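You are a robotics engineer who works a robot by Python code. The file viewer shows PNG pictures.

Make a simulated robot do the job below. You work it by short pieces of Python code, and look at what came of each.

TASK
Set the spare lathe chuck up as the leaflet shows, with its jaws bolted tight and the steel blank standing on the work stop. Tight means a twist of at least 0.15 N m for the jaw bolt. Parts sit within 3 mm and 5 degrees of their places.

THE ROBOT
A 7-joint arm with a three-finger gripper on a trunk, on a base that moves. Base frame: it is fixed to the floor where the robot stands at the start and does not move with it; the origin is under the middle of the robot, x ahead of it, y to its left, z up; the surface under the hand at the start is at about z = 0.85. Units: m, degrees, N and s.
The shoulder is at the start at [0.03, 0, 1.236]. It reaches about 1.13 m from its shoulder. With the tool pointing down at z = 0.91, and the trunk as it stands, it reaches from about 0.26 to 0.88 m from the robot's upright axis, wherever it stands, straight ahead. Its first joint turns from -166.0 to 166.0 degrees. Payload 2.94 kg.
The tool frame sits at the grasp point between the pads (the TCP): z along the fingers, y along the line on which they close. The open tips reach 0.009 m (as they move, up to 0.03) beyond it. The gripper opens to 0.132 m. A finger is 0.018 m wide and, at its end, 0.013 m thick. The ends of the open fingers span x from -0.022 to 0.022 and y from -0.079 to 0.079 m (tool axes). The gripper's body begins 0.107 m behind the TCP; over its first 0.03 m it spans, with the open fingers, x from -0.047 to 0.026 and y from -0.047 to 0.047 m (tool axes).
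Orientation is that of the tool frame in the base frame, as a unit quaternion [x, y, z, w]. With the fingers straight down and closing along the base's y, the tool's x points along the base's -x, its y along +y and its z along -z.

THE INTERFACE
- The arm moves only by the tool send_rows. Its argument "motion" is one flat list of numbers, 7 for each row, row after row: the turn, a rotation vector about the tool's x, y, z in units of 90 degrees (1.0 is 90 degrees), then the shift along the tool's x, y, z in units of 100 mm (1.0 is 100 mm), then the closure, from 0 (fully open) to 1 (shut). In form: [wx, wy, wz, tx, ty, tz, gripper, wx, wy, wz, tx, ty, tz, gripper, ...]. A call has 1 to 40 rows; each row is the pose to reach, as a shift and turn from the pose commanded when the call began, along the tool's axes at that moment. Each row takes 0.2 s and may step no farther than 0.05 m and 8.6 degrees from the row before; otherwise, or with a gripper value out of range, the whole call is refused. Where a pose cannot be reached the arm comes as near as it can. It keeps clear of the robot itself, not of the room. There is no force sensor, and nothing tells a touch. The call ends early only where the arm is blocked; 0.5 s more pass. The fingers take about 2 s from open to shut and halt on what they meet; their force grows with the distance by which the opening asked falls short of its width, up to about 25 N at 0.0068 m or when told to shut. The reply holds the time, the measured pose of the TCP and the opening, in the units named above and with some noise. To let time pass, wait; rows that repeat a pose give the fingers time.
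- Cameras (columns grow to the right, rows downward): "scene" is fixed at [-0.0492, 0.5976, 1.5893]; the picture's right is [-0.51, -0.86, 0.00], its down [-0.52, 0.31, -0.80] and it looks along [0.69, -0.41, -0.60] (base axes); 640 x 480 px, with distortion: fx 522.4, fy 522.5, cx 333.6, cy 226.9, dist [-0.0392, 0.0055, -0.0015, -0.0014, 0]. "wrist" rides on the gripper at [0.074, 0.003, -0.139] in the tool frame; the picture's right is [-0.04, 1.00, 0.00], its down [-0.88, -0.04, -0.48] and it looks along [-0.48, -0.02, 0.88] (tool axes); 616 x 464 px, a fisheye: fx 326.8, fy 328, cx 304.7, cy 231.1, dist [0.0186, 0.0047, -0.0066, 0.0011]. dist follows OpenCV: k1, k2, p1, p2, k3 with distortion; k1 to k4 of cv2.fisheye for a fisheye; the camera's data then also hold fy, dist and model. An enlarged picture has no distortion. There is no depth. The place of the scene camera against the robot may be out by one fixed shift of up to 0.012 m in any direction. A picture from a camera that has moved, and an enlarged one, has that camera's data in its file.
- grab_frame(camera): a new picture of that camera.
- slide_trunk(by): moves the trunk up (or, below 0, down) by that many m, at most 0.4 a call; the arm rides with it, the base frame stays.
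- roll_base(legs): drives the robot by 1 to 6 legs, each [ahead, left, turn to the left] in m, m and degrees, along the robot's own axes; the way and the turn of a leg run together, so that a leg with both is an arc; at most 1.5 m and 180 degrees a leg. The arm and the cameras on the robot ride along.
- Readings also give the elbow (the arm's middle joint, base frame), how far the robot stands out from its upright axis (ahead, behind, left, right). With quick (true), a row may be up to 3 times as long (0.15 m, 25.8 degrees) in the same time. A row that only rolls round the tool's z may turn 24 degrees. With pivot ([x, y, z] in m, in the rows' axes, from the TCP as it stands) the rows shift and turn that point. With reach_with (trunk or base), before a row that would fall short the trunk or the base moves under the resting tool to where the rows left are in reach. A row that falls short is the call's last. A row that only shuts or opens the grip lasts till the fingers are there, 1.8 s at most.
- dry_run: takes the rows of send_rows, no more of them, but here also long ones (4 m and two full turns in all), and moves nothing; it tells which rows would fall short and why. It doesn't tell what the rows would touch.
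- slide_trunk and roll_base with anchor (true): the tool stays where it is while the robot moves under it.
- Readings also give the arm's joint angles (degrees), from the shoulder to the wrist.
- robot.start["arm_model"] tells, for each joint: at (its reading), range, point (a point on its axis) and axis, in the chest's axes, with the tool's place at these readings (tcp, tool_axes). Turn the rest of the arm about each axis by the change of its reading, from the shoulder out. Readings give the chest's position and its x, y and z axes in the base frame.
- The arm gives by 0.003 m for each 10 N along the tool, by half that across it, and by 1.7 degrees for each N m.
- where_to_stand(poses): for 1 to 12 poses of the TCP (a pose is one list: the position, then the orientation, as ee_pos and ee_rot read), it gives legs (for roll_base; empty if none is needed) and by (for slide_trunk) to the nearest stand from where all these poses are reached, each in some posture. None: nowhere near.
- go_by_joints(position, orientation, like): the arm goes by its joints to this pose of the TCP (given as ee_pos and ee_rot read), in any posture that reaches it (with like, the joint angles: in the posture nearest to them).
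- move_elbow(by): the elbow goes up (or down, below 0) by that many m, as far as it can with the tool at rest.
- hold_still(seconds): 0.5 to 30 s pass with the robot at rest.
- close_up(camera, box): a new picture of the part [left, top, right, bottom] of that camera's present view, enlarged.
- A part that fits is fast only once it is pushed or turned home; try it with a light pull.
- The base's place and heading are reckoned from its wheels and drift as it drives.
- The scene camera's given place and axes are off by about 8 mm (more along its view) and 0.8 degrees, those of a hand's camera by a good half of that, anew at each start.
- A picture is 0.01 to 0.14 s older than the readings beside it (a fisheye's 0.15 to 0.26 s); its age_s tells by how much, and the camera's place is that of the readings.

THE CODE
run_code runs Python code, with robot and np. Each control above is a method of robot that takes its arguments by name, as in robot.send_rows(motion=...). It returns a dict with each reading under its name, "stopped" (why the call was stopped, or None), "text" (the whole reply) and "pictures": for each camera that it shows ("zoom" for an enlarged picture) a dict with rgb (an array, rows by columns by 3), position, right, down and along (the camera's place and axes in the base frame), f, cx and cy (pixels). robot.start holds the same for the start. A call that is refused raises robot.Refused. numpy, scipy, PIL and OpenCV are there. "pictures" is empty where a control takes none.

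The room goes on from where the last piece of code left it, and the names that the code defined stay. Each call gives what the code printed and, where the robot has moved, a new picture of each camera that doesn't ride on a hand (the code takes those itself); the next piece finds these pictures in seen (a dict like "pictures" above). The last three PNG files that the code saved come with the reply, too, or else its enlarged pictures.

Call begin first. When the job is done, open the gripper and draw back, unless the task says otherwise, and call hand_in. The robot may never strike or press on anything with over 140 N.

Request:
begin()

```text
The code runs in /workdir/runs/start0.
clock: 0.0
ee_pos: [0.4818, -0.1274, 1.2292]
ee_rot: [0.0, 1.0, 0.0, -0.001]
grip_width: 0.1317
joint angles: [15.8, -3.6, 18.8, 104.0, 0.0, 60.6, -15.8]
elbow: [0.1118, -0.0237, 1.6623]
trunk travel left (down, up): [-0.3, 0.24]
robot x, y, heading: [-0.0016, -0.0029, 0.1]
stands out: [0.54, 0.27, 0.284, 0.27]
chest position: [0.0037, 0.001, 1.2341]
chest axes: [[1.0, 0.0, -0.0032], [0.0, 1.0, -0.0002], [0.0032, 0.0002, 1.0]]
at 0 s; pictures: scene
```

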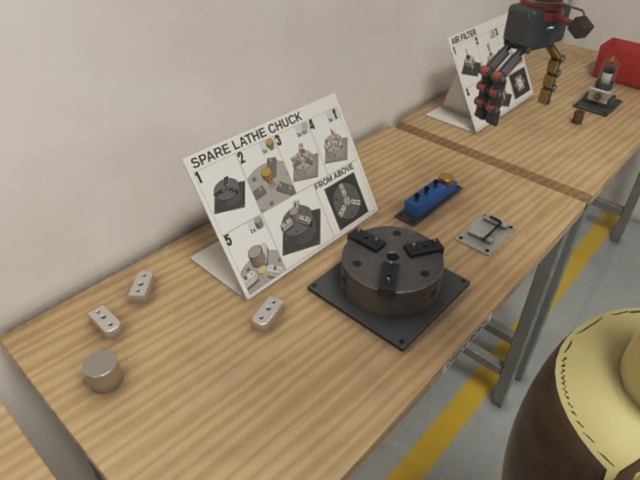

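```python
from PIL import Image
import cv2, json
print({k:(v if k!='pictures' else list(v)) for k,v in robot.start.items() if k!='text'})
r=robot.close_up(camera='scene', box=[180,85,390,305]); Image.fromarray(r['pictures']['zoom']['rgb']).save('a.png')
print({k:v for k,v in r['pictures']['zoom'].items() if k!='rgb'}, r['pictures']['zoom']['rgb'].shape)
r=robot.close_up(camera='scene', box=[300,160,530,350]); Image.fromarray(r['pictures']['zoom']['rgb']).save('b.png')
r=robot.grab_frame(camera='wrist'); Image.fromarray(r['pictures']['wrist']['rgb']).save('c.png')
print({k:v for k,v in r['pictures']['wrist'].items() if k!='rgb'})
print(r['text'])
```

```text
{'stopped': None, 'clock': 0.0, 'ee_pos': [0.4818, -0.1274, 1.2292], 'ee_rot': [0.0, 1.0, 0.0, -0.001], 'grip_width': 0.1317, 'joint angles': [15.8, -3.6, 18.8, 104.0, 0.0, 60.6, -15.8], 'elbow': [0.1118, -0.0237, 1.6623], 'trunk travel left (down, up)': [-0.3, 0.24], 'robot x, y, heading': [-0.0016, -0.0029, 0.1], 'stands out': [0.54, 0.27, 0.284, 0.27], 'chest position': [0.0037, 0.001, 1.2341], 'chest axes': [[1.0, 0.0, -0.0032], [0.0, 1.0, -0.0002], [0.0032, 0.0002, 1.0]], 'pictures': ['scene', 'wrist'], 'arm_model': {'at': [15.83, -3.65, 18.84, 104.05, 0.03, 60.64, -15.85], 'range': [[-164.0, 164.0], [-84.0, 118.0], [-26.0, 95.0], [2.0, 147.0], [-164.0, 164.0], [-115.0, 115.0], [-172.0, 172.0]], 'point': [[0.0266, -0.0002, -0.1768], [0.026, -0.0003, 0.0012], [0.0116, 0.0036, 0.2243], [0.1059, -0.0234, 0.4295], [0.2364, -0.0604, 0.4016], [0.4725, -0.1272, 0.2652], [0.4729, -0.1272, 0.1952]], 'axis': [[0.0032, 0.0002, -1.0], [0.2729, 0.9621, 0.0011], [0.2729, 0.9621, 0.0011], [0.2729, 0.9621, 0.0011], [0.841, -0.238, -0.4858], [0.2731, 0.962, 0.0016], [0.0054, 0.0001, -1.0]], 'slides': [False, False, False, False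, False, False, False], 'tcp': [0.474, -0.1272, -0.0028], 'tool_axes': [[-1.0, 0.0001, -0.0054], [0.0001, 1.0, 0.0001], [0.0054, 0.0001, -1.0]]}}
{'position': array([-0.0492,  0.5976,  1.5893]), 'right': array([-0.5119, -0.8591,  0.    ]), 'down': array([-0.5177,  0.3085, -0.798 ]), 'along': array([ 0.6855, -0.4085, -0.6026]), 'f': 1135.1, 'cx': 426.0, 'cy': 309.3, 'age_s': 0.076} (480, 640, 3)
{'position': array([ 0.4089, -0.1242,  1.3688]), 'right': array([ 4.430e-02,  9.991e-01, -6.000e-04]), 'down': array([ 0.8791, -0.0386,  0.4752]), 'along': array([ 0.4746, -0.0216, -0.8799]), 'f': 326.8, 'cx': 304.7, 'cy': 231.1, 'fy': 328.0, 'dist': array([ 0.0186,  0.0047, -0.0066,  0.0011]), 'model': 'fisheye', 'age_s': 0.198}
taken
at 0 s; pictures: a.png, b.png, c.png
```

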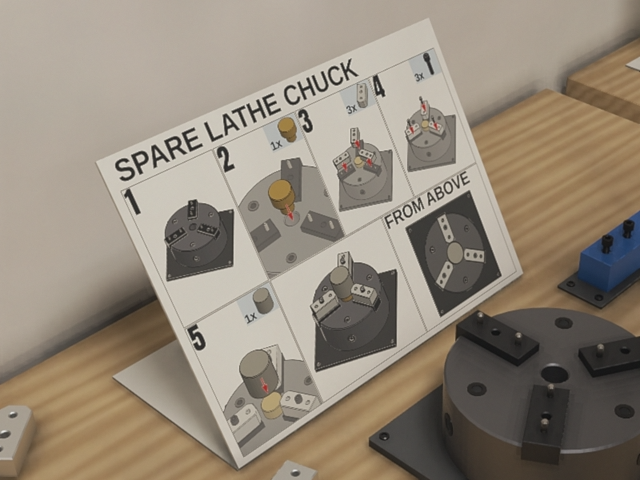

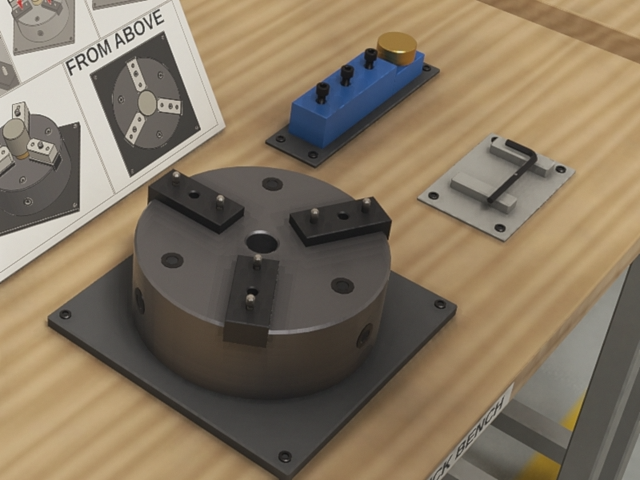

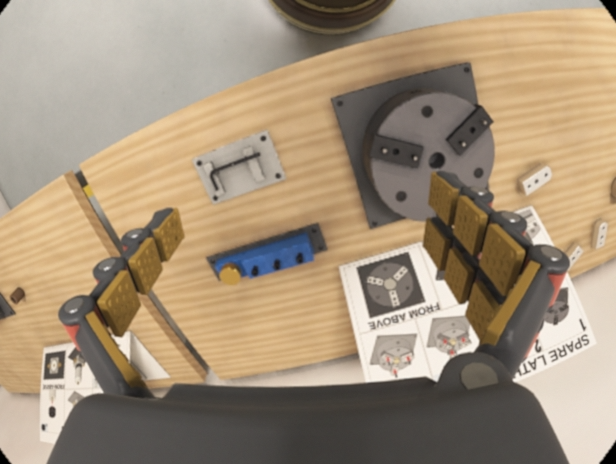

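```python
def zoom(cam, box, fn):
    r=robot.close_up(camera=cam, box=box); p=r['pictures']['zoom']; Image.fromarray(p['rgb']).save(fn); return p
z1=zoom('scene',[235,105,355,205],'a.png')
z2=zoom('scene',[265,160,385,270],'b.png')
z3=zoom('scene',[200,200,320,300],'c.png')
```

```text
at 0 s; pictures: a.png, b.png, c.png
```

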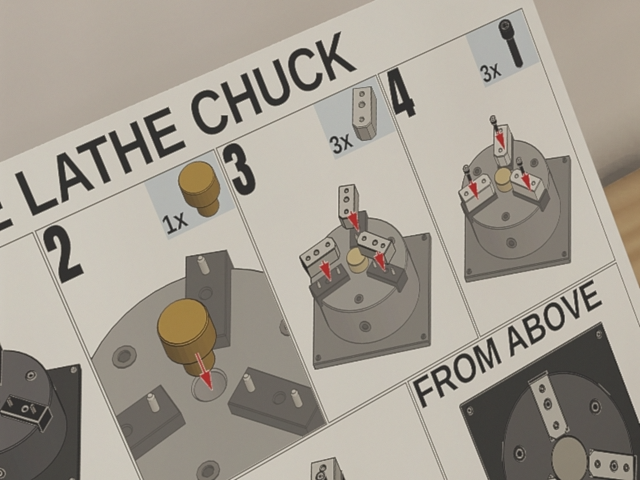

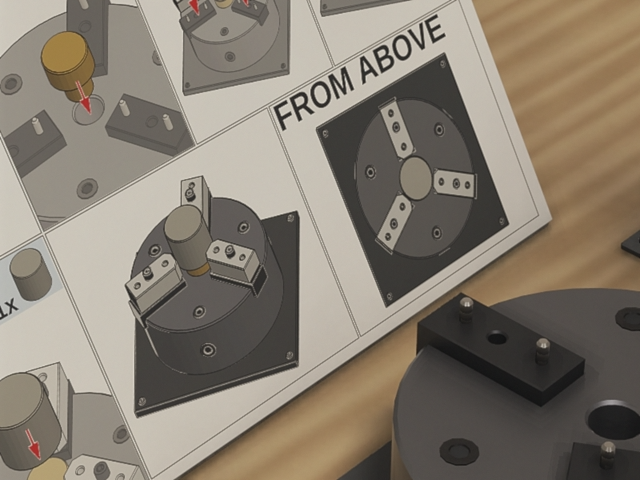

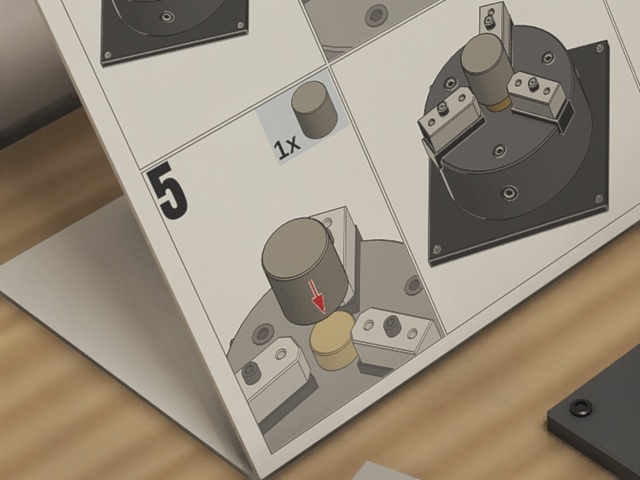

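```python
z1=zoom('scene',[70,260,300,400],'a.png')
z2=zoom('scene',[385,160,475,235],'b.png')
z3=zoom('scene',[445,195,535,265],'c.png')
```

```text
at 0 s; pictures: a.png, b.png, c.png
```

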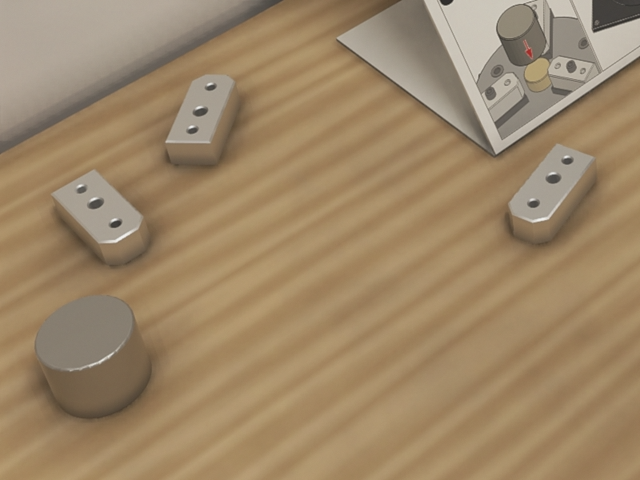

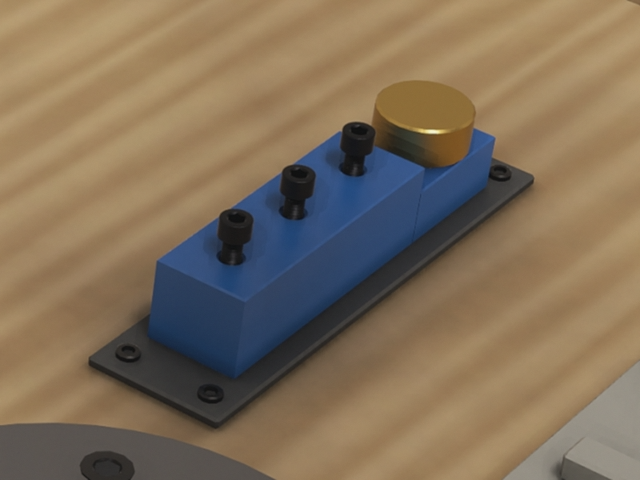

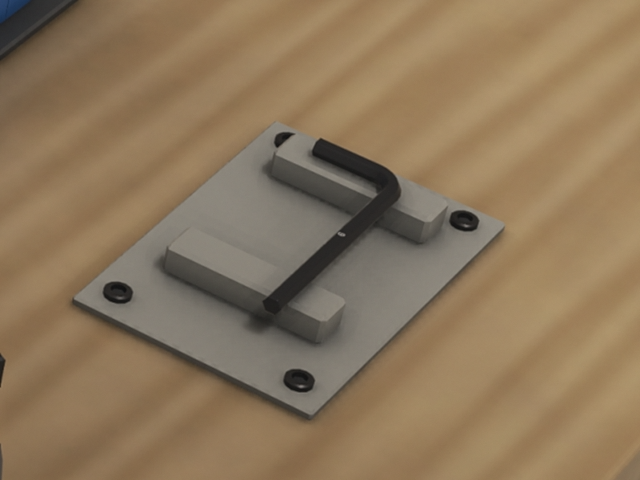

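```python
import time
from scipy.spatial.transform import Rotation as Rot
np.set_printoptions(precision=4, suppress=True, linewidth=150)
def ray(p,uv):
    uv=np.array(uv,float).reshape(-1,1,2)
    K=np.array([[p['f'],0,p['cx']],[0,p.get('fy',p['f']),p['cy']],[0,0,1.]])
    if p.get('model')=='fisheye': n=cv2.fisheye.undistortPoints(uv,K,np.array(p['dist'],float))
    elif 'dist' in p: n=cv2.undistortPoints(uv,K,np.array(p['dist'],float))
    else: n=(uv-[p['cx'],p['cy']])/p['f']
    n=n.reshape(-1,2)
    d=n[:,:1]*p['right']+n[:,1:]*p['down']+p['along']
    return d/np.linalg.norm(d,axis=1,keepdims=True)
def onz(p,uv,z):
    d=ray(p,uv); o=np.array(p['position']); t=(z-o[2])/d[:,2]
    return (o+d*t[:,None]).squeeze()
def proj(p,X):
    X=np.array(X,float).reshape(-1,3)-p['position']
    c=np.stack([X@p['right'],X@p['down'],X@p['along']],1)
    K=np.array([[p['f'],0,p['cx']],[0,p.get('fy',p['f']),p['cy']],[0,0,1.]])
    if p.get('model')=='fisheye': u=cv2.fisheye.projectPoints(c.reshape(-1,1,3),np.zeros(3),np.zeros(3),K,np.array(p['dist'],float))[0]
    elif 'dist' in p: u=cv2.projectPoints(c,np.zeros(3),np.zeros(3),K,np.array(p['dist'],float))[0]
    else: u=c[:,:2]/c[:,2:]*p['f']+[p['cx'],p['cy']]
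    return u.reshape(-1,2).squeeze()
def tri(obs):
    A=np.zeros((3,3));b=np.zeros(3)
    for p,uv in obs:
        d=ray(p,uv)[0];M=np.eye(3)-np.outer(d,d);A+=M;b+=M@p['position']
    X=np.linalg.solve(A,b)
    return X,[np.round(proj(p,X)-uv,1) for p,uv in obs]
S=robot.start['pictures']['scene'];W=robot.start['pictures']['wrist']
print({k:v for k,v in S.items() if k!='rgb'})
for n,a,b in [('bore',(393,256),(437,159)),('stop',(446,177),(230,273)),('plate c',(403,350),(470,64)),('plate c2',(468,283),(333,98)),('jawA',(268,313),(537,180)),('keyplate',(489,255),(268,132))]:
    print(n,tri([(S,a),(W,b)]))
for n,a in [('jawA',(268,312)),('jawB',(141,284)),('jawC',(104,319)),('blank',(101,363))]:
    print(n,onz(S,a,0.87))
for n,a in [('leaf bl',(247,300)),('leaf br',(378,210)),('leaf back',(192,258)),('table',(587,203)),('table',(345,479)),('table',(2,342))]:
    print(n,onz(S,a,0.85))
```

```text
{'position': array([-0.0492,  0.5976,  1.5893]), 'right': array([-0.5119, -0.8591,  0.    ]), 'down': array([-0.5177,  0.3085, -0.798 ]), 'along': array([ 0.6855, -0.4085, -0.6026]), 'f': 522.4, 'cx': 333.6, 'cy': 226.9, 'fy': 522.5, 'dist': array([-0.0392,  0.0055, -0.0015, -0.0014,  0.    ]), 'model': 'radial', 'age_s': 0.076}
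bore (array([0.5581, 0.0817, 0.9095]), [array([7.2, 5.6]), array([ 5.4, 10.3])])
stop (array([ 0.8059, -0.2842,  0.8437]), [array([6.9, 5.2]), array([5.3, 9.9])])
plate c (array([0.406 , 0.1629, 0.8356]), [array([7.9, 4.6]), array([4.8, 8.3])])
plate c2 (array([ 0.4776, -0.069 ,  0.8318]), [array([10.1,  4. ]), array([ 7.8, 11. ])])
jawA (array([0.6091, 0.3424, 0.8438]), [array([4.5, 4.9]), array([2.6, 5.7])])
keyplate (array([ 0.5292, -0.1794,  0.8252]), [array([8.9, 3.1]), array([7.3, 9.6])])
jawA [0.6039 0.3521 0.87  ]
jawB [0.8031 0.5388 0.87  ]
jawC [0.7428 0.6234 0.87  ]
blank [0.6402 0.6496 0.87  ]
leaf bl [0.6729 0.3672 0.85  ]
leaf br [ 0.7951 -0.0324  0.85  ]
leaf back [0.853  0.4194 0.85  ]
table [ 0.5492 -0.5049  0.85  ]
table [0.2648 0.391  0.85  ]
table [0.801  0.8003 0.85  ]
at 0 s; pictures: none, as the robot has not moved
```

```python
import pickle, os
ST={'r':robot.start,'g':0.0}
def pose(r=None):
    r=r or ST['r']; return np.array(r['ee_pos'],float), Rot.from_quat(r['ee_rot'])
ST['cp'],ST['cR']=pose()
def Rdown(yaw=0,tilt=0,roll=0):
    # yaw about base z; tilt about tool y; roll about tool x
    return Rot.from_euler('z',yaw,degrees=True)*Rot.from_quat([0,1,0,0])*Rot.from_euler('y',tilt,degrees=True)*Rot.from_euler('x',roll,degrees=True)
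def yawof(R):
    y=R.apply([0,1,0]); return np.degrees(np.arctan2(-y[0],y[1]))
def rows_for(way):
    cp,cR=ST['cp'],ST['cR']; m=[]
    for p,R,g in way:
        m+=list((cR.inv()*R).as_rotvec()/(np.pi/2))+list(cR.inv().apply(np.array(p)-cp)/0.1)+[float(g)]
    return [float(x) for x in m]
def send(way,**kw):
    r=None
    for i in range(0,len(way),40):
        w=way[i:i+40]
        r=robot.send_rows(motion=rows_for(w),**kw); ST['r']=r
        ST['cp'],ST['cR'],ST['g']=np.array(w[-1][0],float),w[-1][1],w[-1][2]
        if r['stopped']:
            print('STOPPED',r['stopped'],r['text']); ST['cp'],ST['cR']=pose(); break
    return r
def line(p0,R0,p1,R1,g,step=0.03,astep=7):
    p0=np.array(p0,float);p1=np.array(p1,float)
    rv=(R0.inv()*R1).as_rotvec()
    n=max(1,int(np.ceil(max(np.linalg.norm(p1-p0)/step,np.degrees(np.linalg.norm(rv))/astep)-1e-9)))
    return [(p0+(p1-p0)*k/n,R0*Rot.from_rotvec(rv*k/n),g) for k in range(1,n+1)]
def move(p=None,R=None,g=None,step=0.03,astep=7,hold=0,**kw):
    p=ST['cp'] if p is None else np.array(p,float); R=ST['cR'] if R is None else R; g=ST['g'] if g is None else g
    w=line(ST['cp'],ST['cR'],p,R,g,step,astep); w+=[w[-1]]*hold
    return send(w,**kw)
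def grip(g,hold=2): return send([(ST['cp'],ST['cR'],g)]*(1+hold))
def stat():
    r=ST['r'];p,R=pose()
    print('pos',p,'yaw %.2f'%yawof(R),'err mm',np.round((p-ST['cp'])*1000,2),'rot err',np.round(np.degrees((ST['cR'].inv()*R).as_rotvec()),2),'w',r['grip_width'],'q',r['joint angles'],'t',r['clock'])
def grab(cam='wrist',fn=None):
    r=robot.grab_frame(camera=cam); p=r['pictures'][cam]
    if fn: Image.fromarray(p['rgb']).save(fn)
    return p
r=robot.grab_frame(camera='wrist'); print(r.keys())
ims=[];ims2=[];GZ={}
for g in [0,0.4,0.6,0.8,0.9,1.0]:
    r=grip(g); stat()
    pw=grab(); ims.append(pw['rgb'])
    z=robot.close_up(camera='scene',box=[450,0,610,160])['pictures']['zoom']; ims2.append(z['rgb']); GZ[g]=(pw,z,r['grip_width'],pose())
def sheet(ims,cols,fn,scale=1.0):
    h=max(i.shape[0] for i in ims);w=max(i.shape[1] for i in ims);rows=(len(ims)+cols-1)//cols
    o=np.zeros((rows*h,cols*w,3),np.uint8)
    for k,i in enumerate(ims): o[k//cols*h:k//cols*h+i.shape[0],k%cols*w:k%cols*w+i.shape[1]]=i
    if scale!=1: o=cv2.resize(o,None,fx=scale,fy=scale,interpolation=cv2.INTER_AREA)
    Image.fromarray(o).save(fn)
sheet(ims,3,'a.png');sheet(ims2,3,'b.png')
print(r['text'])
```

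```text
dict_keys(['stopped', 'text', 'taken', 'pictures'])
pos [ 0.4809 -0.1256  1.2294] yaw -0.00 err mm [-0.9  1.8  0.2] rot err [0. 0. 0.] w 0.1317 q [15.8, -3.8, 18.8, 104.1, 0.0, 60.8, -15.8] t 1.4
pos [ 0.4808 -0.1261  1.2293] yaw 0.00 err mm [-1.   1.3  0.1] rot err [0.11 0.23 0.  ] w 0.0792 q [15.8, -3.7, 18.8, 104.0, -0.1, 61.0, -15.8] t 3.1
pos [ 0.4806 -0.1267  1.2305] yaw 0.00 err mm [-1.2  0.7  1.3] rot err [0.11 0.23 0.  ] w 0.0534 q [15.8, -3.7, 18.7, 104.0, -0.1, 61.1, -15.8] t 4.5
pos [ 0.4806 -0.1268  1.2301] yaw -0.00 err mm [-1.2  0.6  0.9] rot err [0.   0.23 0.  ] w 0.0257 q [15.8, -3.7, 18.7, 104.0, -0.2, 61.1, -15.7] t 5.8
pos [ 0.4804 -0.1278  1.2294] yaw -0.00 err mm [-1.4 -0.4  0.2] rot err [ 0.   -0.11  0.  ] w 0.0133 q [15.9, -3.8, 18.8, 104.1, 0.0, 60.8, -15.9] t 7.0
pos [ 0.4804 -0.1279  1.2299] yaw -0.00 err mm [-1.4 -0.5  0.7] rot err [0. 0. 0.] w 0.0 q [15.9, -3.8, 18.8, 104.0, 0.0, 60.9, -15.9] t 8.2
clock: 8.2
ee_pos: [0.4804, -0.1279, 1.2299]
ee_rot: [0.0, 1.0, 0.0, -0.001]
grip_width: 0.0
joint angles: [15.9, -3.8, 18.8, 104.0, 0.0, 60.9, -15.9]
elbow: [0.1086, -0.022, 1.6674]
joints allow a turn about the tool's z of: [180.0, -150.0]
trunk travel left (down, up): [-0.3, 0.24]
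robot x, y, heading: [-0.0016, -0.0029, 0.1]
stands out: [0.539, 0.27, 0.284, 0.27]
chest position: [0.0037, 0.0009, 1.2341]
chest axes: [[1.0, 0.0, -0.0032], [0.0, 1.0, -0.0002], [0.0032, 0.0002, 1.0]]
at 8 s; pictures: scene, a.png, b.png
```

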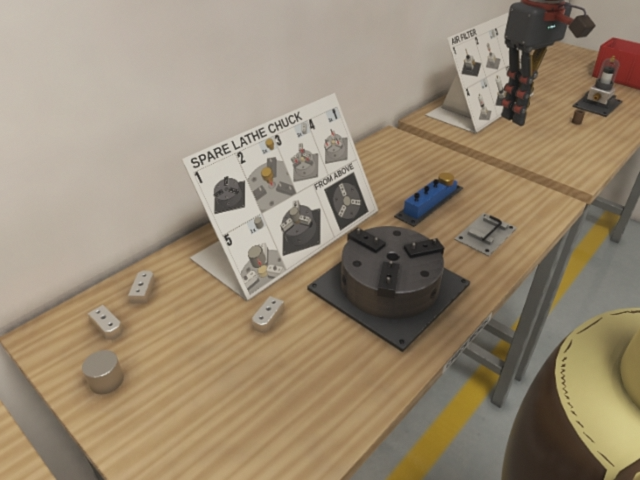

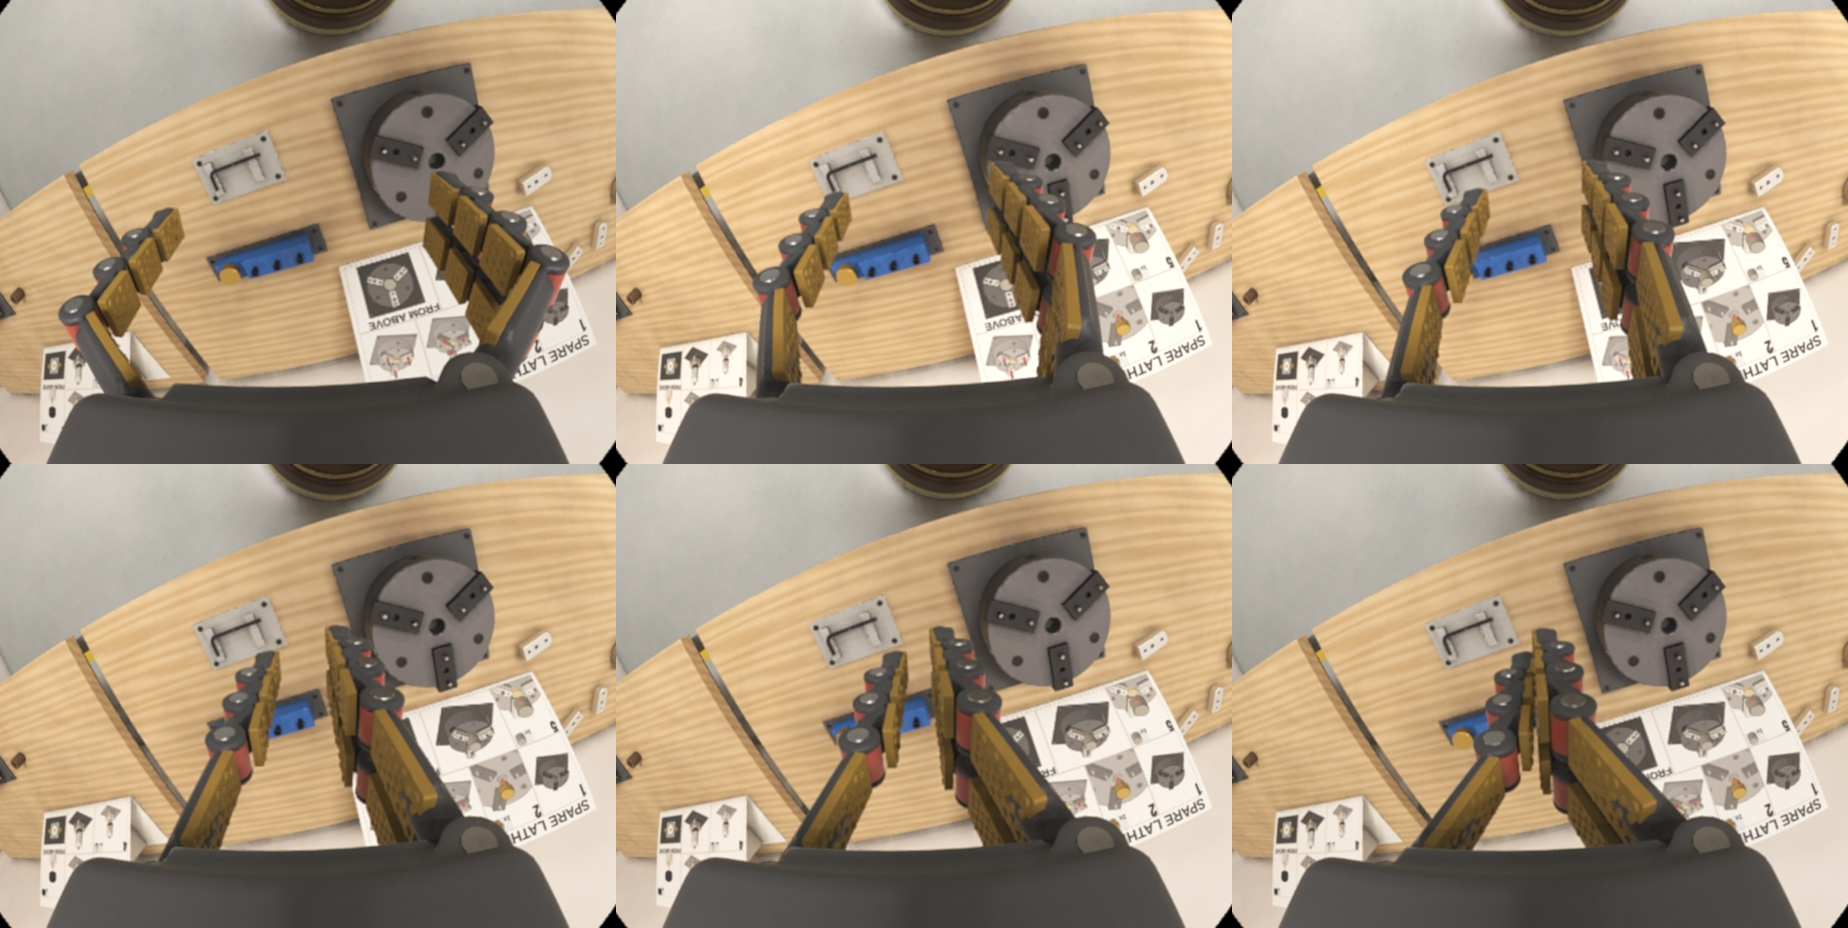

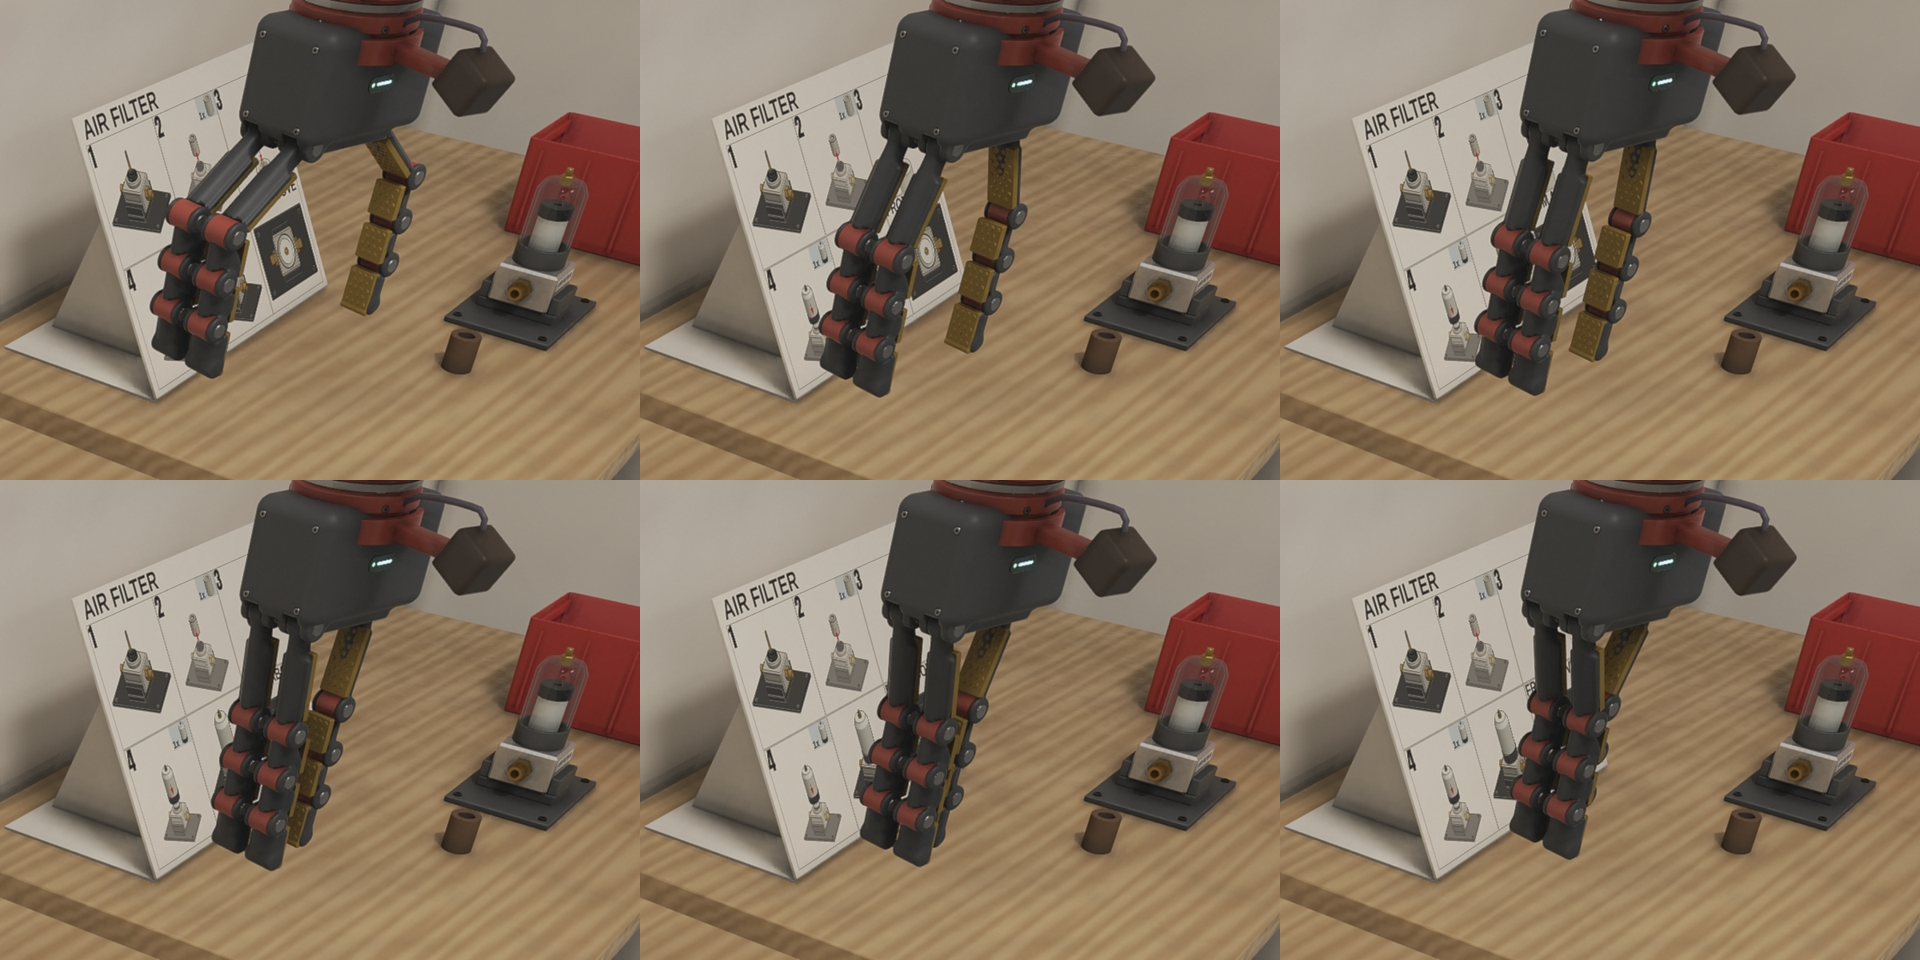

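```python
P=[]
for i in range(6):
    r=robot.hold_still(seconds=0.5); P.append(r['ee_pos']+r['ee_rot']+r['joint angles'])
print(np.array(P))
for i in range(3):
    p=grab(); print(p['position'],p['along'],p['right'])
move(g=0)
move([0.54,0.08,1.10],Rdown(17.6)); stat()
p=grab(fn='a.png')
z=zoom('wrist',[170,60,440,300],'b.png')
print({k:v for k,v in z.items() if k!='rgb'},z['rgb'].shape)
```

```text
[[  0.4805  -0.1279   1.2299   0.       1.       0.      -0.001   15.9     -3.8     18.8    104.       0.      60.9    -15.9   ]
 [  0.4805  -0.1279   1.2299   0.       1.       0.      -0.001   15.9     -3.8     18.8    104.       0.      60.9    -15.9   ]
 [  0.4805  -0.1279   1.2299   0.       1.       0.      -0.001   15.9     -3.8     18.8    104.       0.      60.9    -15.9   ]
 [  0.4805  -0.1279   1.2299   0.       1.       0.      -0.001   15.9     -3.8     18.8    104.       0.      60.9    -15.9   ]
 [  0.4804  -0.1279   1.2299   0.       1.       0.      -0.001   15.9     -3.8     18.8    104.       0.      60.9    -15.9   ]
 [  0.4805  -0.1279   1.2299   0.       1.       0.      -0.001   15.9     -3.8     18.8    104.       0.      60.9    -15.9   ]]
[ 0.4064 -0.1254  1.3699] [ 0.4715 -0.0201 -0.8816] [0.0432 0.9991 0.0004]
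[ 0.4064 -0.1254  1.3699] [ 0.4715 -0.0201 -0.8816] [0.0432 0.9991 0.0004]
[ 0.4064 -0.1254  1.3699] [ 0.4715 -0.0201 -0.8816] [0.0432 0.9991 0.0004]
pos [0.5403 0.0833 1.0992] yaw 17.49 err mm [ 0.3  3.3 -0.8] rot err [0.34 0.05 0.11] w 0.1318 q [-9.1, 7.0, 25.5, 100.8, -0.3, 46.4, -8.2] t 16.4
{'position': array([0.4692, 0.0624, 1.2408]), 'right': array([-0.2593,  0.9658, -0.0049]), 'down': array([0.8485, 0.2303, 0.4764]), 'along': array([ 0.4612,  0.1194, -0.8792]), 'f': 639.5, 'cx': 307.0, 'cy': 430.3, 'age_s': 0.21} (616, 616, 3)
at 16 s; pictures: scene, a.png, b.png
```

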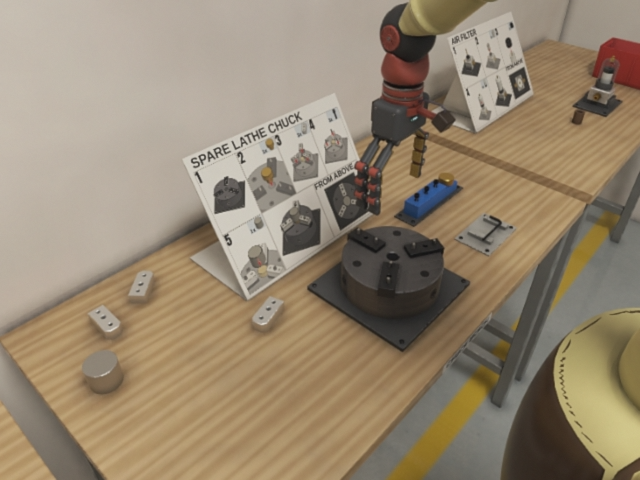

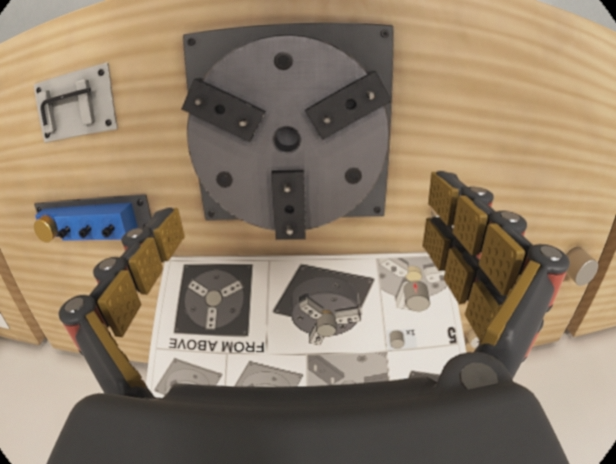

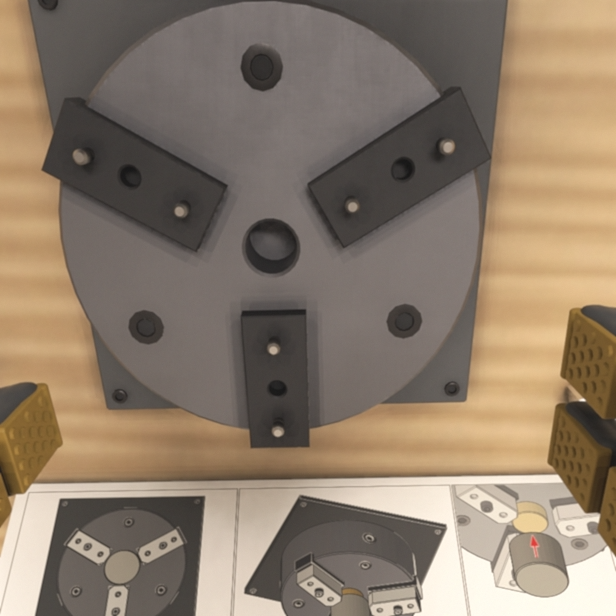

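```python
for i in range(5):
    ST['r']=robot.hold_still(seconds=0.5); stat()
for i in range(3):
    move(hold=3); stat()
```

```text
pos [0.5406 0.0833 1.099 ] yaw 17.49 err mm [ 0.6  3.3 -1. ] rot err [0.34 0.05 0.11] w 0.1318 q [-9.1, 7.1, 25.5, 100.8, -0.3, 46.4, -8.2] t 16.9
pos [0.5405 0.0833 1.0991] yaw 17.49 err mm [ 0.5  3.3 -0.9] rot err [0.34 0.05 0.11] w 0.1318 q [-9.1, 7.0, 25.5, 100.8, -0.3, 46.4, -8.2] t 17.4
pos [0.5405 0.0833 1.0991] yaw 17.49 err mm [ 0.5  3.3 -0.9] rot err [0.34 0.05 0.11] w 0.1318 q [-9.1, 7.0, 25.5, 100.8, -0.3, 46.4, -8.2] t 17.9
pos [0.5405 0.0833 1.0991] yaw 17.49 err mm [ 0.5  3.3 -0.9] rot err [0.34 0.05 0.11] w 0.1318 q [-9.1, 7.0, 25.5, 100.8, -0.3, 46.4, -8.2] t 18.4
pos [0.5405 0.0833 1.0991] yaw 17.49 err mm [ 0.5  3.3 -0.9] rot err [0.34 0.05 0.11] w 0.1318 q [-9.1, 7.0, 25.5, 100.8, -0.3, 46.4, -8.2] t 19.0
pos [0.5405 0.0833 1.099 ] yaw 17.49 err mm [ 0.5  3.3 -1. ] rot err [0.34 0.05 0.11] w 0.1318 q [-9.1, 7.0, 25.5, 100.8, -0.3, 46.4, -8.2] t 20.2
pos [0.5399 0.0832 1.0994] yaw 17.49 err mm [-0.1  3.2 -0.6] rot err [0.34 0.05 0.11] w 0.1318 q [-9.1, 6.9, 25.5, 100.9, -0.3, 46.4, -8.2] t 21.1
pos [0.5398 0.0832 1.0994] yaw 17.49 err mm [-0.2  3.2 -0.6] rot err [0.34 0.05 0.11] w 0.1318 q [-9.1, 6.9, 25.5, 100.9, -0.3, 46.4, -8.2] t 22.0
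at 22 s; pictures: scene
```

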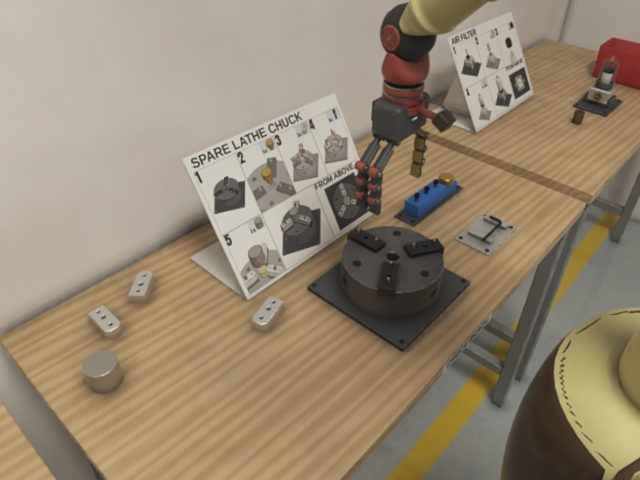

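```python
def mp():
    return pose()[0]
c0=ST['cp'].copy()
for dy in [-1,-2,-3,-4,-5,-4,-3,-2,-1,0,1,2,0]:
    move(c0+[0,dy/1000,0]); print(dy,end=' '); stat()
```

```text
-1 pos [0.5399 0.0805 1.0997] yaw 17.49 err mm [-0.1  1.5 -0.3] rot err [0.34 0.05 0.11] w 0.1318 q [-8.9, 6.9, 25.6, 101.0, -0.3, 46.3, -8.4] t 22.5
-2 pos [0.5394 0.08   1.0997] yaw 17.49 err mm [-0.6  2.  -0.3] rot err [0.34 0.05 0.11] w 0.1318 q [-8.9, 6.8, 25.5, 101.0, -0.3, 46.3, -8.4] t 23.0
-3 pos [0.5392 0.0773 1.1013] yaw 17.49 err mm [-0.8  0.3  1.3] rot err [0.34 0.05 0.11] w 0.1318 q [-8.7, 6.8, 25.5, 101.1, -0.3, 46.4, -8.6] t 23.5
-4 pos [0.5396 0.0765 1.0992] yaw 17.49 err mm [-0.4  0.5 -0.8] rot err [0.34 0.05 0.11] w 0.1318 q [-8.6, 6.8, 25.6, 101.1, -0.3, 46.3, -8.7] t 23.9
-5 pos [0.5397 0.0758 1.0995] yaw 17.49 err mm [-0.3  0.8 -0.5] rot err [0.34 0.05 0.11] w 0.1318 q [-8.4, 6.7, 25.6, 101.1, -0.3, 46.3, -8.9] t 24.3
-4 pos [0.5385 0.0756 1.1006] yaw 17.49 err mm [-1.5 -0.4  0.6] rot err [0.34 0.05 0.11] w 0.1318 q [-8.5, 6.7, 25.5, 101.1, -0.3, 46.4, -8.7] t 24.7
-3 pos [0.5395 0.0774 1.1003] yaw 17.49 err mm [-0.5  0.4  0.3] rot err [0.34 0.05 0.11] w 0.1318 q [-8.6, 6.7, 25.6, 101.2, -0.3, 46.3, -8.6] t 25.1
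-2 pos [0.5391 0.0793 1.1006] yaw 17.49 err mm [-0.9  1.3  0.6] rot err [0.34 0.05 0.11] w 0.1318 q [-8.8, 6.7, 25.6, 101.2, -0.3, 46.3, -8.5] t 25.8
-1 pos [0.5384 0.0796 1.1008] yaw 17.49 err mm [-1.6  0.6  0.8] rot err [0.34 0.05 0.11] w 0.1318 q [-8.9, 6.7, 25.6, 101.2, -0.3, 46.3, -8.4] t 26.2
0 pos [0.5387 0.0811 1.1001] yaw 17.49 err mm [-1.3  1.1  0.1] rot err [0.34 0.05 0.11] w 0.1318 q [-9.0, 6.6, 25.6, 101.2, -0.3, 46.3, -8.3] t 26.7
1 pos [0.5385 0.0819 1.0999] yaw 17.49 err mm [-1.5  0.9 -0.1] rot err [0.32 0.17 0.11] w 0.1318 q [-9.1, 6.9, 25.5, 101.0, -0.3, 46.4, -8.2] t 27.2
2 pos [0.5391 0.0834 1.1005] yaw 17.49 err mm [-0.9  1.4  0.5] rot err [0.34 0.05 0.11] w 0.1318 q [-9.3, 6.7, 25.6, 101.1, -0.4, 46.3, -8.0] t 27.8
0 pos [0.5394 0.0808 1.101 ] yaw 17.49 err mm [-0.6  0.8  1. ] rot err [0.34 0.05 0.11] w 0.1318 q [-9.1, 6.7, 25.5, 101.0, -0.3, 46.4, -8.3] t 28.2
at 28 s; pictures: scene
```

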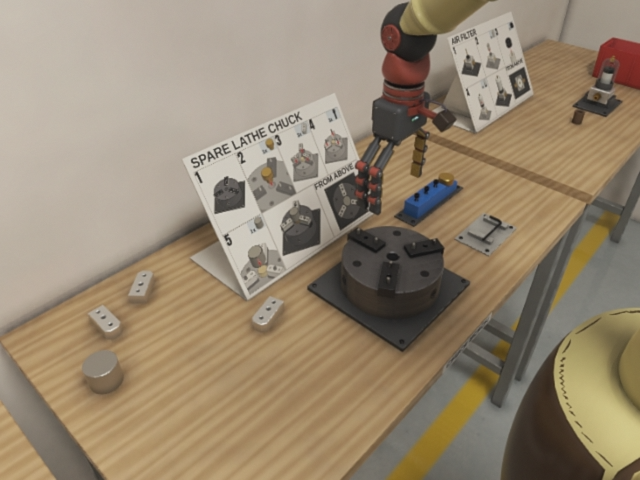

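```python
def zpt(X,half,cam='wrist',fn=None,base=None):
    b=base or grab(cam)
    u=proj(b,X); H,Wd=b['rgb'].shape[:2]
    u=np.clip(u,[half,half],[Wd-half,H-half])
    p=robot.close_up(camera=cam,box=[int(round(u[0]-half)),int(round(u[1]-half)),int(round(u[0]+half)),int(round(u[1]+half))])['pictures']['zoom']
    p['cam']=cam;p['ee']=pose();p['q']=ST['r']['joint angles']
    if fn: Image.fromarray(p['rgb']).save(fn)
    return p
def settle(s=0.5):
    ST['r']=robot.hold_still(seconds=s); return ST['r']
CH=np.array([0.555,0.078,0.92])
CAL=[]
t0=time.time()
for (dx,dy,z,yaw,tilt,roll) in [(0,0,1.10,17.6,0,0),(0,0,1.02,17.6,0,0),(-0.04,0.05,1.04,17.6,0,0),(-0.03,-0.06,1.04,17.6,0,0),(0,0,1.04,60,0,0),(0,0,1.04,100,0,0),(0,0,1.04,-25,0,0),(0,0,1.04,-65,0,0),(-0.02,0,1.03,17.6,15,0),(-0.02,0,1.03,17.6,-15,0),(0,0,1.04,17.6,0,15),(0,0,1.04,17.6,0,-15),(-0.06,-0.02,1.02,17.6,0,0)]:
    move([0.545+dx,0.078+dy,z],Rdown(yaw,tilt,roll)); settle(0.7); stat()
    b=grab(); b['ee']=pose()
    d=np.linalg.norm(b['position']-CH)
    zs=[zpt(CH,int(327*0.115/d),base=b)]
    CAL.append((b,zs))
print(time.time()-t0)
sheet([c[1][0]['rgb'] for c in CAL],5,'a.png',0.6)
```

```text
pos [0.5437 0.0784 1.102 ] yaw 17.49 err mm [-1.3  0.4  2. ] rot err [0.34 0.05 0.11] w 0.1318 q [-8.7, 7.3, 25.4, 100.4, -0.3, 46.7, -8.6] t 29.6
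pos [0.5437 0.0763 1.0223] yaw 17.49 err mm [-1.3 -1.7  2.3] rot err [0.34 0.05 0.11] w 0.1318 q [-8.5, 12.1, 29.8, 100.3, -0.4, 37.6, -8.8] t 31.3
pos [0.5034 0.1285 1.041 ] yaw 17.49 err mm [-1.6  0.5  1. ] rot err [0.23 0.04 0.11] w 0.1318 q [-15.1, 7.3, 29.9, 104.5, -0.4, 38.1, -2.1] t 33.1
pos [0.5136 0.0203 1.0396] yaw 17.61 err mm [-1.4  2.3 -0.4] rot err [ 0.1   0.13 -0.01] w 0.1318 q [-2.3, 6.7, 30.3, 105.2, -0.1, 37.5, -15.2] t 35.1
pos [0.5445 0.0781 1.0397] yaw 59.85 err mm [-0.5  0.1 -0.3] rot err [-0.1  -0.06  0.16] w 0.1318 q [-8.4, 10.8, 29.2, 100.1, 0.3, 39.8, -51.7] t 37.9
pos [0.5453 0.0786 1.0406] yaw 99.98 err mm [0.3 0.6 0.6] rot err [-0.1   0.24  0.02] w 0.1318 q [-8.7, 10.6, 29.2, 100.0, -0.2, 39.9, -91.2] t 40.2
pos [0.5449 0.0789 1.0404] yaw -25.18 err mm [-0.1  0.9  0.4] rot err [0.02 0.11 0.18] w 0.1318 q [-8.6, 10.4, 29.7, 99.7, 0.0, 40.1, 33.8] t 45.0
pos [0.545  0.0774 1.0402] yaw -64.93 err mm [ 0.  -0.6  0.2] rot err [ 0.1  -0.06 -0.07] w 0.1318 q [-8.5, 10.4, 29.8, 99.6, -0.1, 40.1, 73.5] t 47.2
pos [0.5238 0.078  1.0307] yaw 17.65 err mm [-1.2  0.   0.7] rot err [ 0.12  0.01 -0.02] w 0.1318 q [-9.9, 18.1, 27.5, 93.0, -2.5, 56.1, -6.1] t 50.7
pos [0.5251 0.0781 1.0299] yaw 17.38 err mm [ 0.1  0.1 -0.1] rot err [ 0.26 -0.08  0.16] w 0.1318 q [-7.6, -0.2, 36.8, 110.3, 7.8, 18.1, -16.9] t 52.8
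pos [0.5447 0.079  1.0404] yaw 17.51 err mm [-0.3  1.   0.4] rot err [ 0.24 -0.07  0.09] w 0.1318 q [-16.3, 9.2, 32.3, 99.5, -23.7, 40.7, 17.1] t 54.9
pos [0.5437 0.0778 1.0397] yaw 17.53 err mm [-1.3 -0.2 -0.3] rot err [ 0.02 -0.12  0.07] w 0.1318 q [-1.3, 12.5, 30.0, 97.3, 20.2, 45.9, -31.3] t 57.0
pos [0.4822 0.0583 1.02  ] yaw 17.49 err mm [-2.8  0.3  0. ] rot err [ 0.04 -0.23  0.11] w 0.1318 q [-7.2, 4.3, 33.2, 108.7, 0.0, 33.3, -10.3] t 58.7
71.5754542350769
at 59 s; pictures: scene, a.png
```

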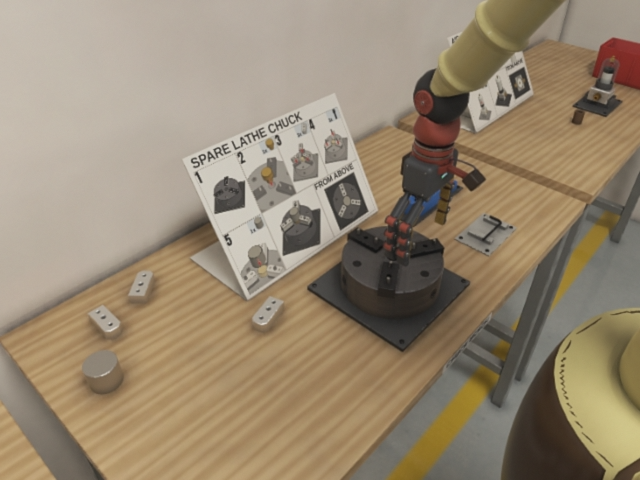

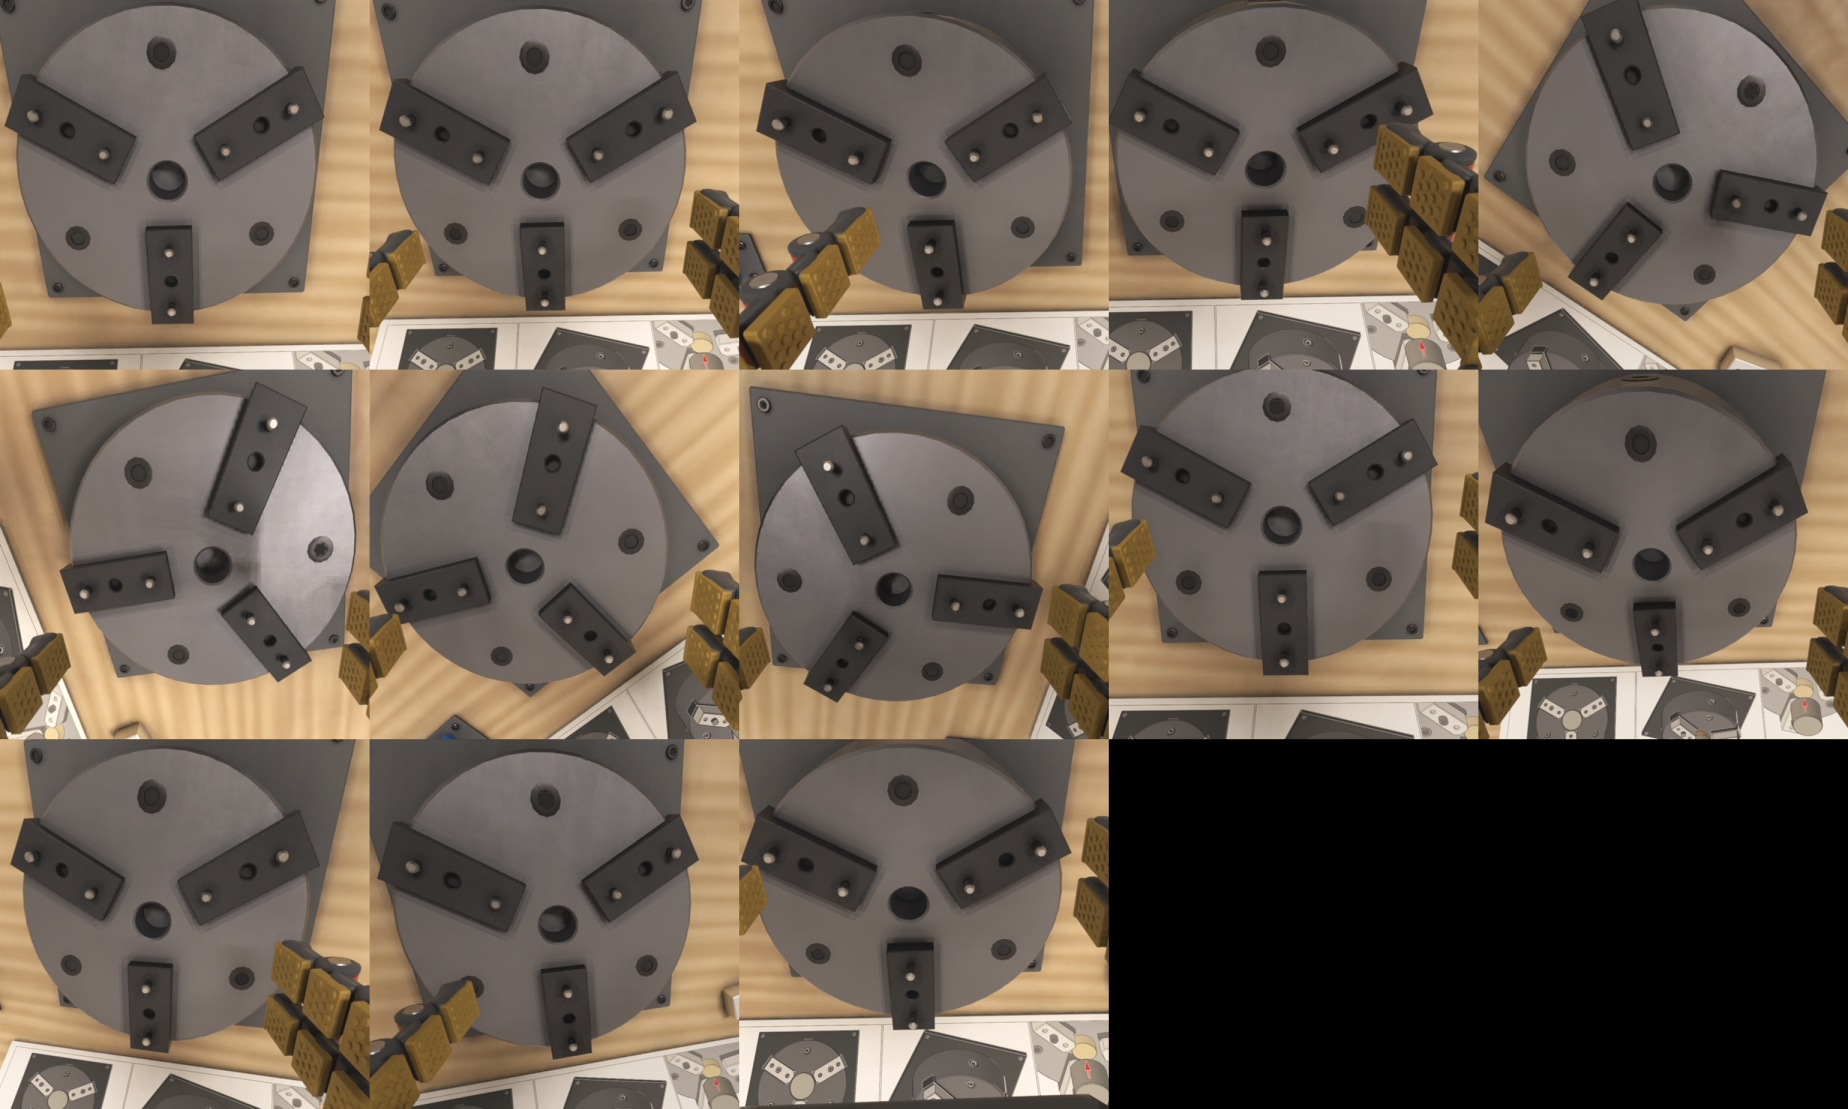

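```python
from scipy.optimize import least_squares
from scipy.ndimage import map_coordinates, gaussian_filter
HE={'d':np.zeros(6)}
def camR(p):
    M=np.stack([p['right'],p['down'],p['along']],1); u,s,vt=np.linalg.svd(M); return u@vt
def fix(p,d=None):
    d=HE['d'] if d is None else d
    R=camR(p); q=dict(p); q['position']=p['position']+R@d[:3]; R2=R@Rot.from_rotvec(d[3:6]).as_matrix()
    q['right'],q['down'],q['along']=R2.T; return q
T=369.6
clk={0:(0,0,[(167,180),(161,53),(78,238),(262,233),(68,131),(261,125),(171,281)]),
4:(4,0,[(1672,182),(1751,91),(1561,162),(1704,274),(1633,75),(1771,206),(1612,258)]),
7:(2,1,[(893,588),(789,581),(932,672),(960,500),(842,663),(846,497),(989,604)]),
12:(2,2,[(908,903),(903,790),(818,953),(1003,949),(806,865),(1006,859),(912,994)]),
9:(4,1,[(1651,564),(1641,443),(1572,612),(1739,607),(1549,526),(1744,520),(1657,654)]),
11:(1,2,[(557,923),(545,800),None,(647,965),(452,880),(645,869),(569,1018)]),
10:(0,2,[(152,919),(151,796),(71,965),(242,978),(62,870),(248,871),(149,1013)])}
OB=[(k,j,(np.array(u)-[a*T,b*T])/0.6) for k,(a,b,L) in clk.items() for j,u in enumerate(L) if u]
X0=np.array([tri([(CAL[k][1][0],u) for k,jj,u in OB if jj==j])[0] for j in range(7)])
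def res(x):
    X=x[6:].reshape(-1,3)
    return np.concatenate([proj(fix(CAL[k][1][0],x[:6]),X[j])-u for k,j,u in OB])
s=least_squares(res,np.r_[np.zeros(6),X0.ravel()])
print(s.x[:3]*1000,np.degrees(s.x[3:6]),np.sqrt(np.mean(s.fun**2)),np.sqrt(np.mean(res(np.r_[np.zeros(6),X0.ravel()])**2)))
HE['d']=s.x[:6]; X1=s.x[6:].reshape(-1,3); print(X1)
print(np.linalg.norm((X1-X1[0])[:,:2],axis=1),np.degrees(np.arctan2((X1-X1[0])[:,1],(X1-X1[0])[:,0])))
def ortho(p,c,half,z=None,n=400,yaw=0):
    # top view: picture up = +x (turned by yaw), picture left = +y
    t=np.linspace(half,-half,n); a,b=np.meshgrid(t,t,indexing='ij'); cy,sy=np.cos(np.radians(yaw)),np.sin(np.radians(yaw))
    X=np.stack([c[0]+a*cy-b*sy,c[1]+a*sy+b*cy,np.full_like(a,c[2] if z is None else z)],-1).reshape(-1,3)
    u=proj(p,X).reshape(n,n,2).astype(np.float32)
    return cv2.remap(p['rgb'],u[...,0],u[...,1],cv2.INTER_CUBIC)
sheet([ortho(fix(c[1][0]),X1[0],0.11) for c in CAL],5,'a.png')
```

```text
[-1.6206  6.3848 -1.7272] [0.616  0.2738 1.3056] 1.6981723041649417 2.9842013462846753
[[ 0.5402  0.0639  0.9348]
 [ 0.4692  0.0442  0.9385]
 [ 0.594   0.0119  0.9362]
 [ 0.559   0.1359  0.938 ]
 [ 0.5235 -0.0016  0.9467]
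 [ 0.4919  0.1118  0.9475]
 [ 0.605   0.0822  0.9494]]
[0.     0.0737 0.0748 0.0745 0.0676 0.068  0.0673] [   0.     -164.4845  -44.0208   75.3535 -104.32    135.2188   15.7305]
at 59 s; pictures: a.png
```

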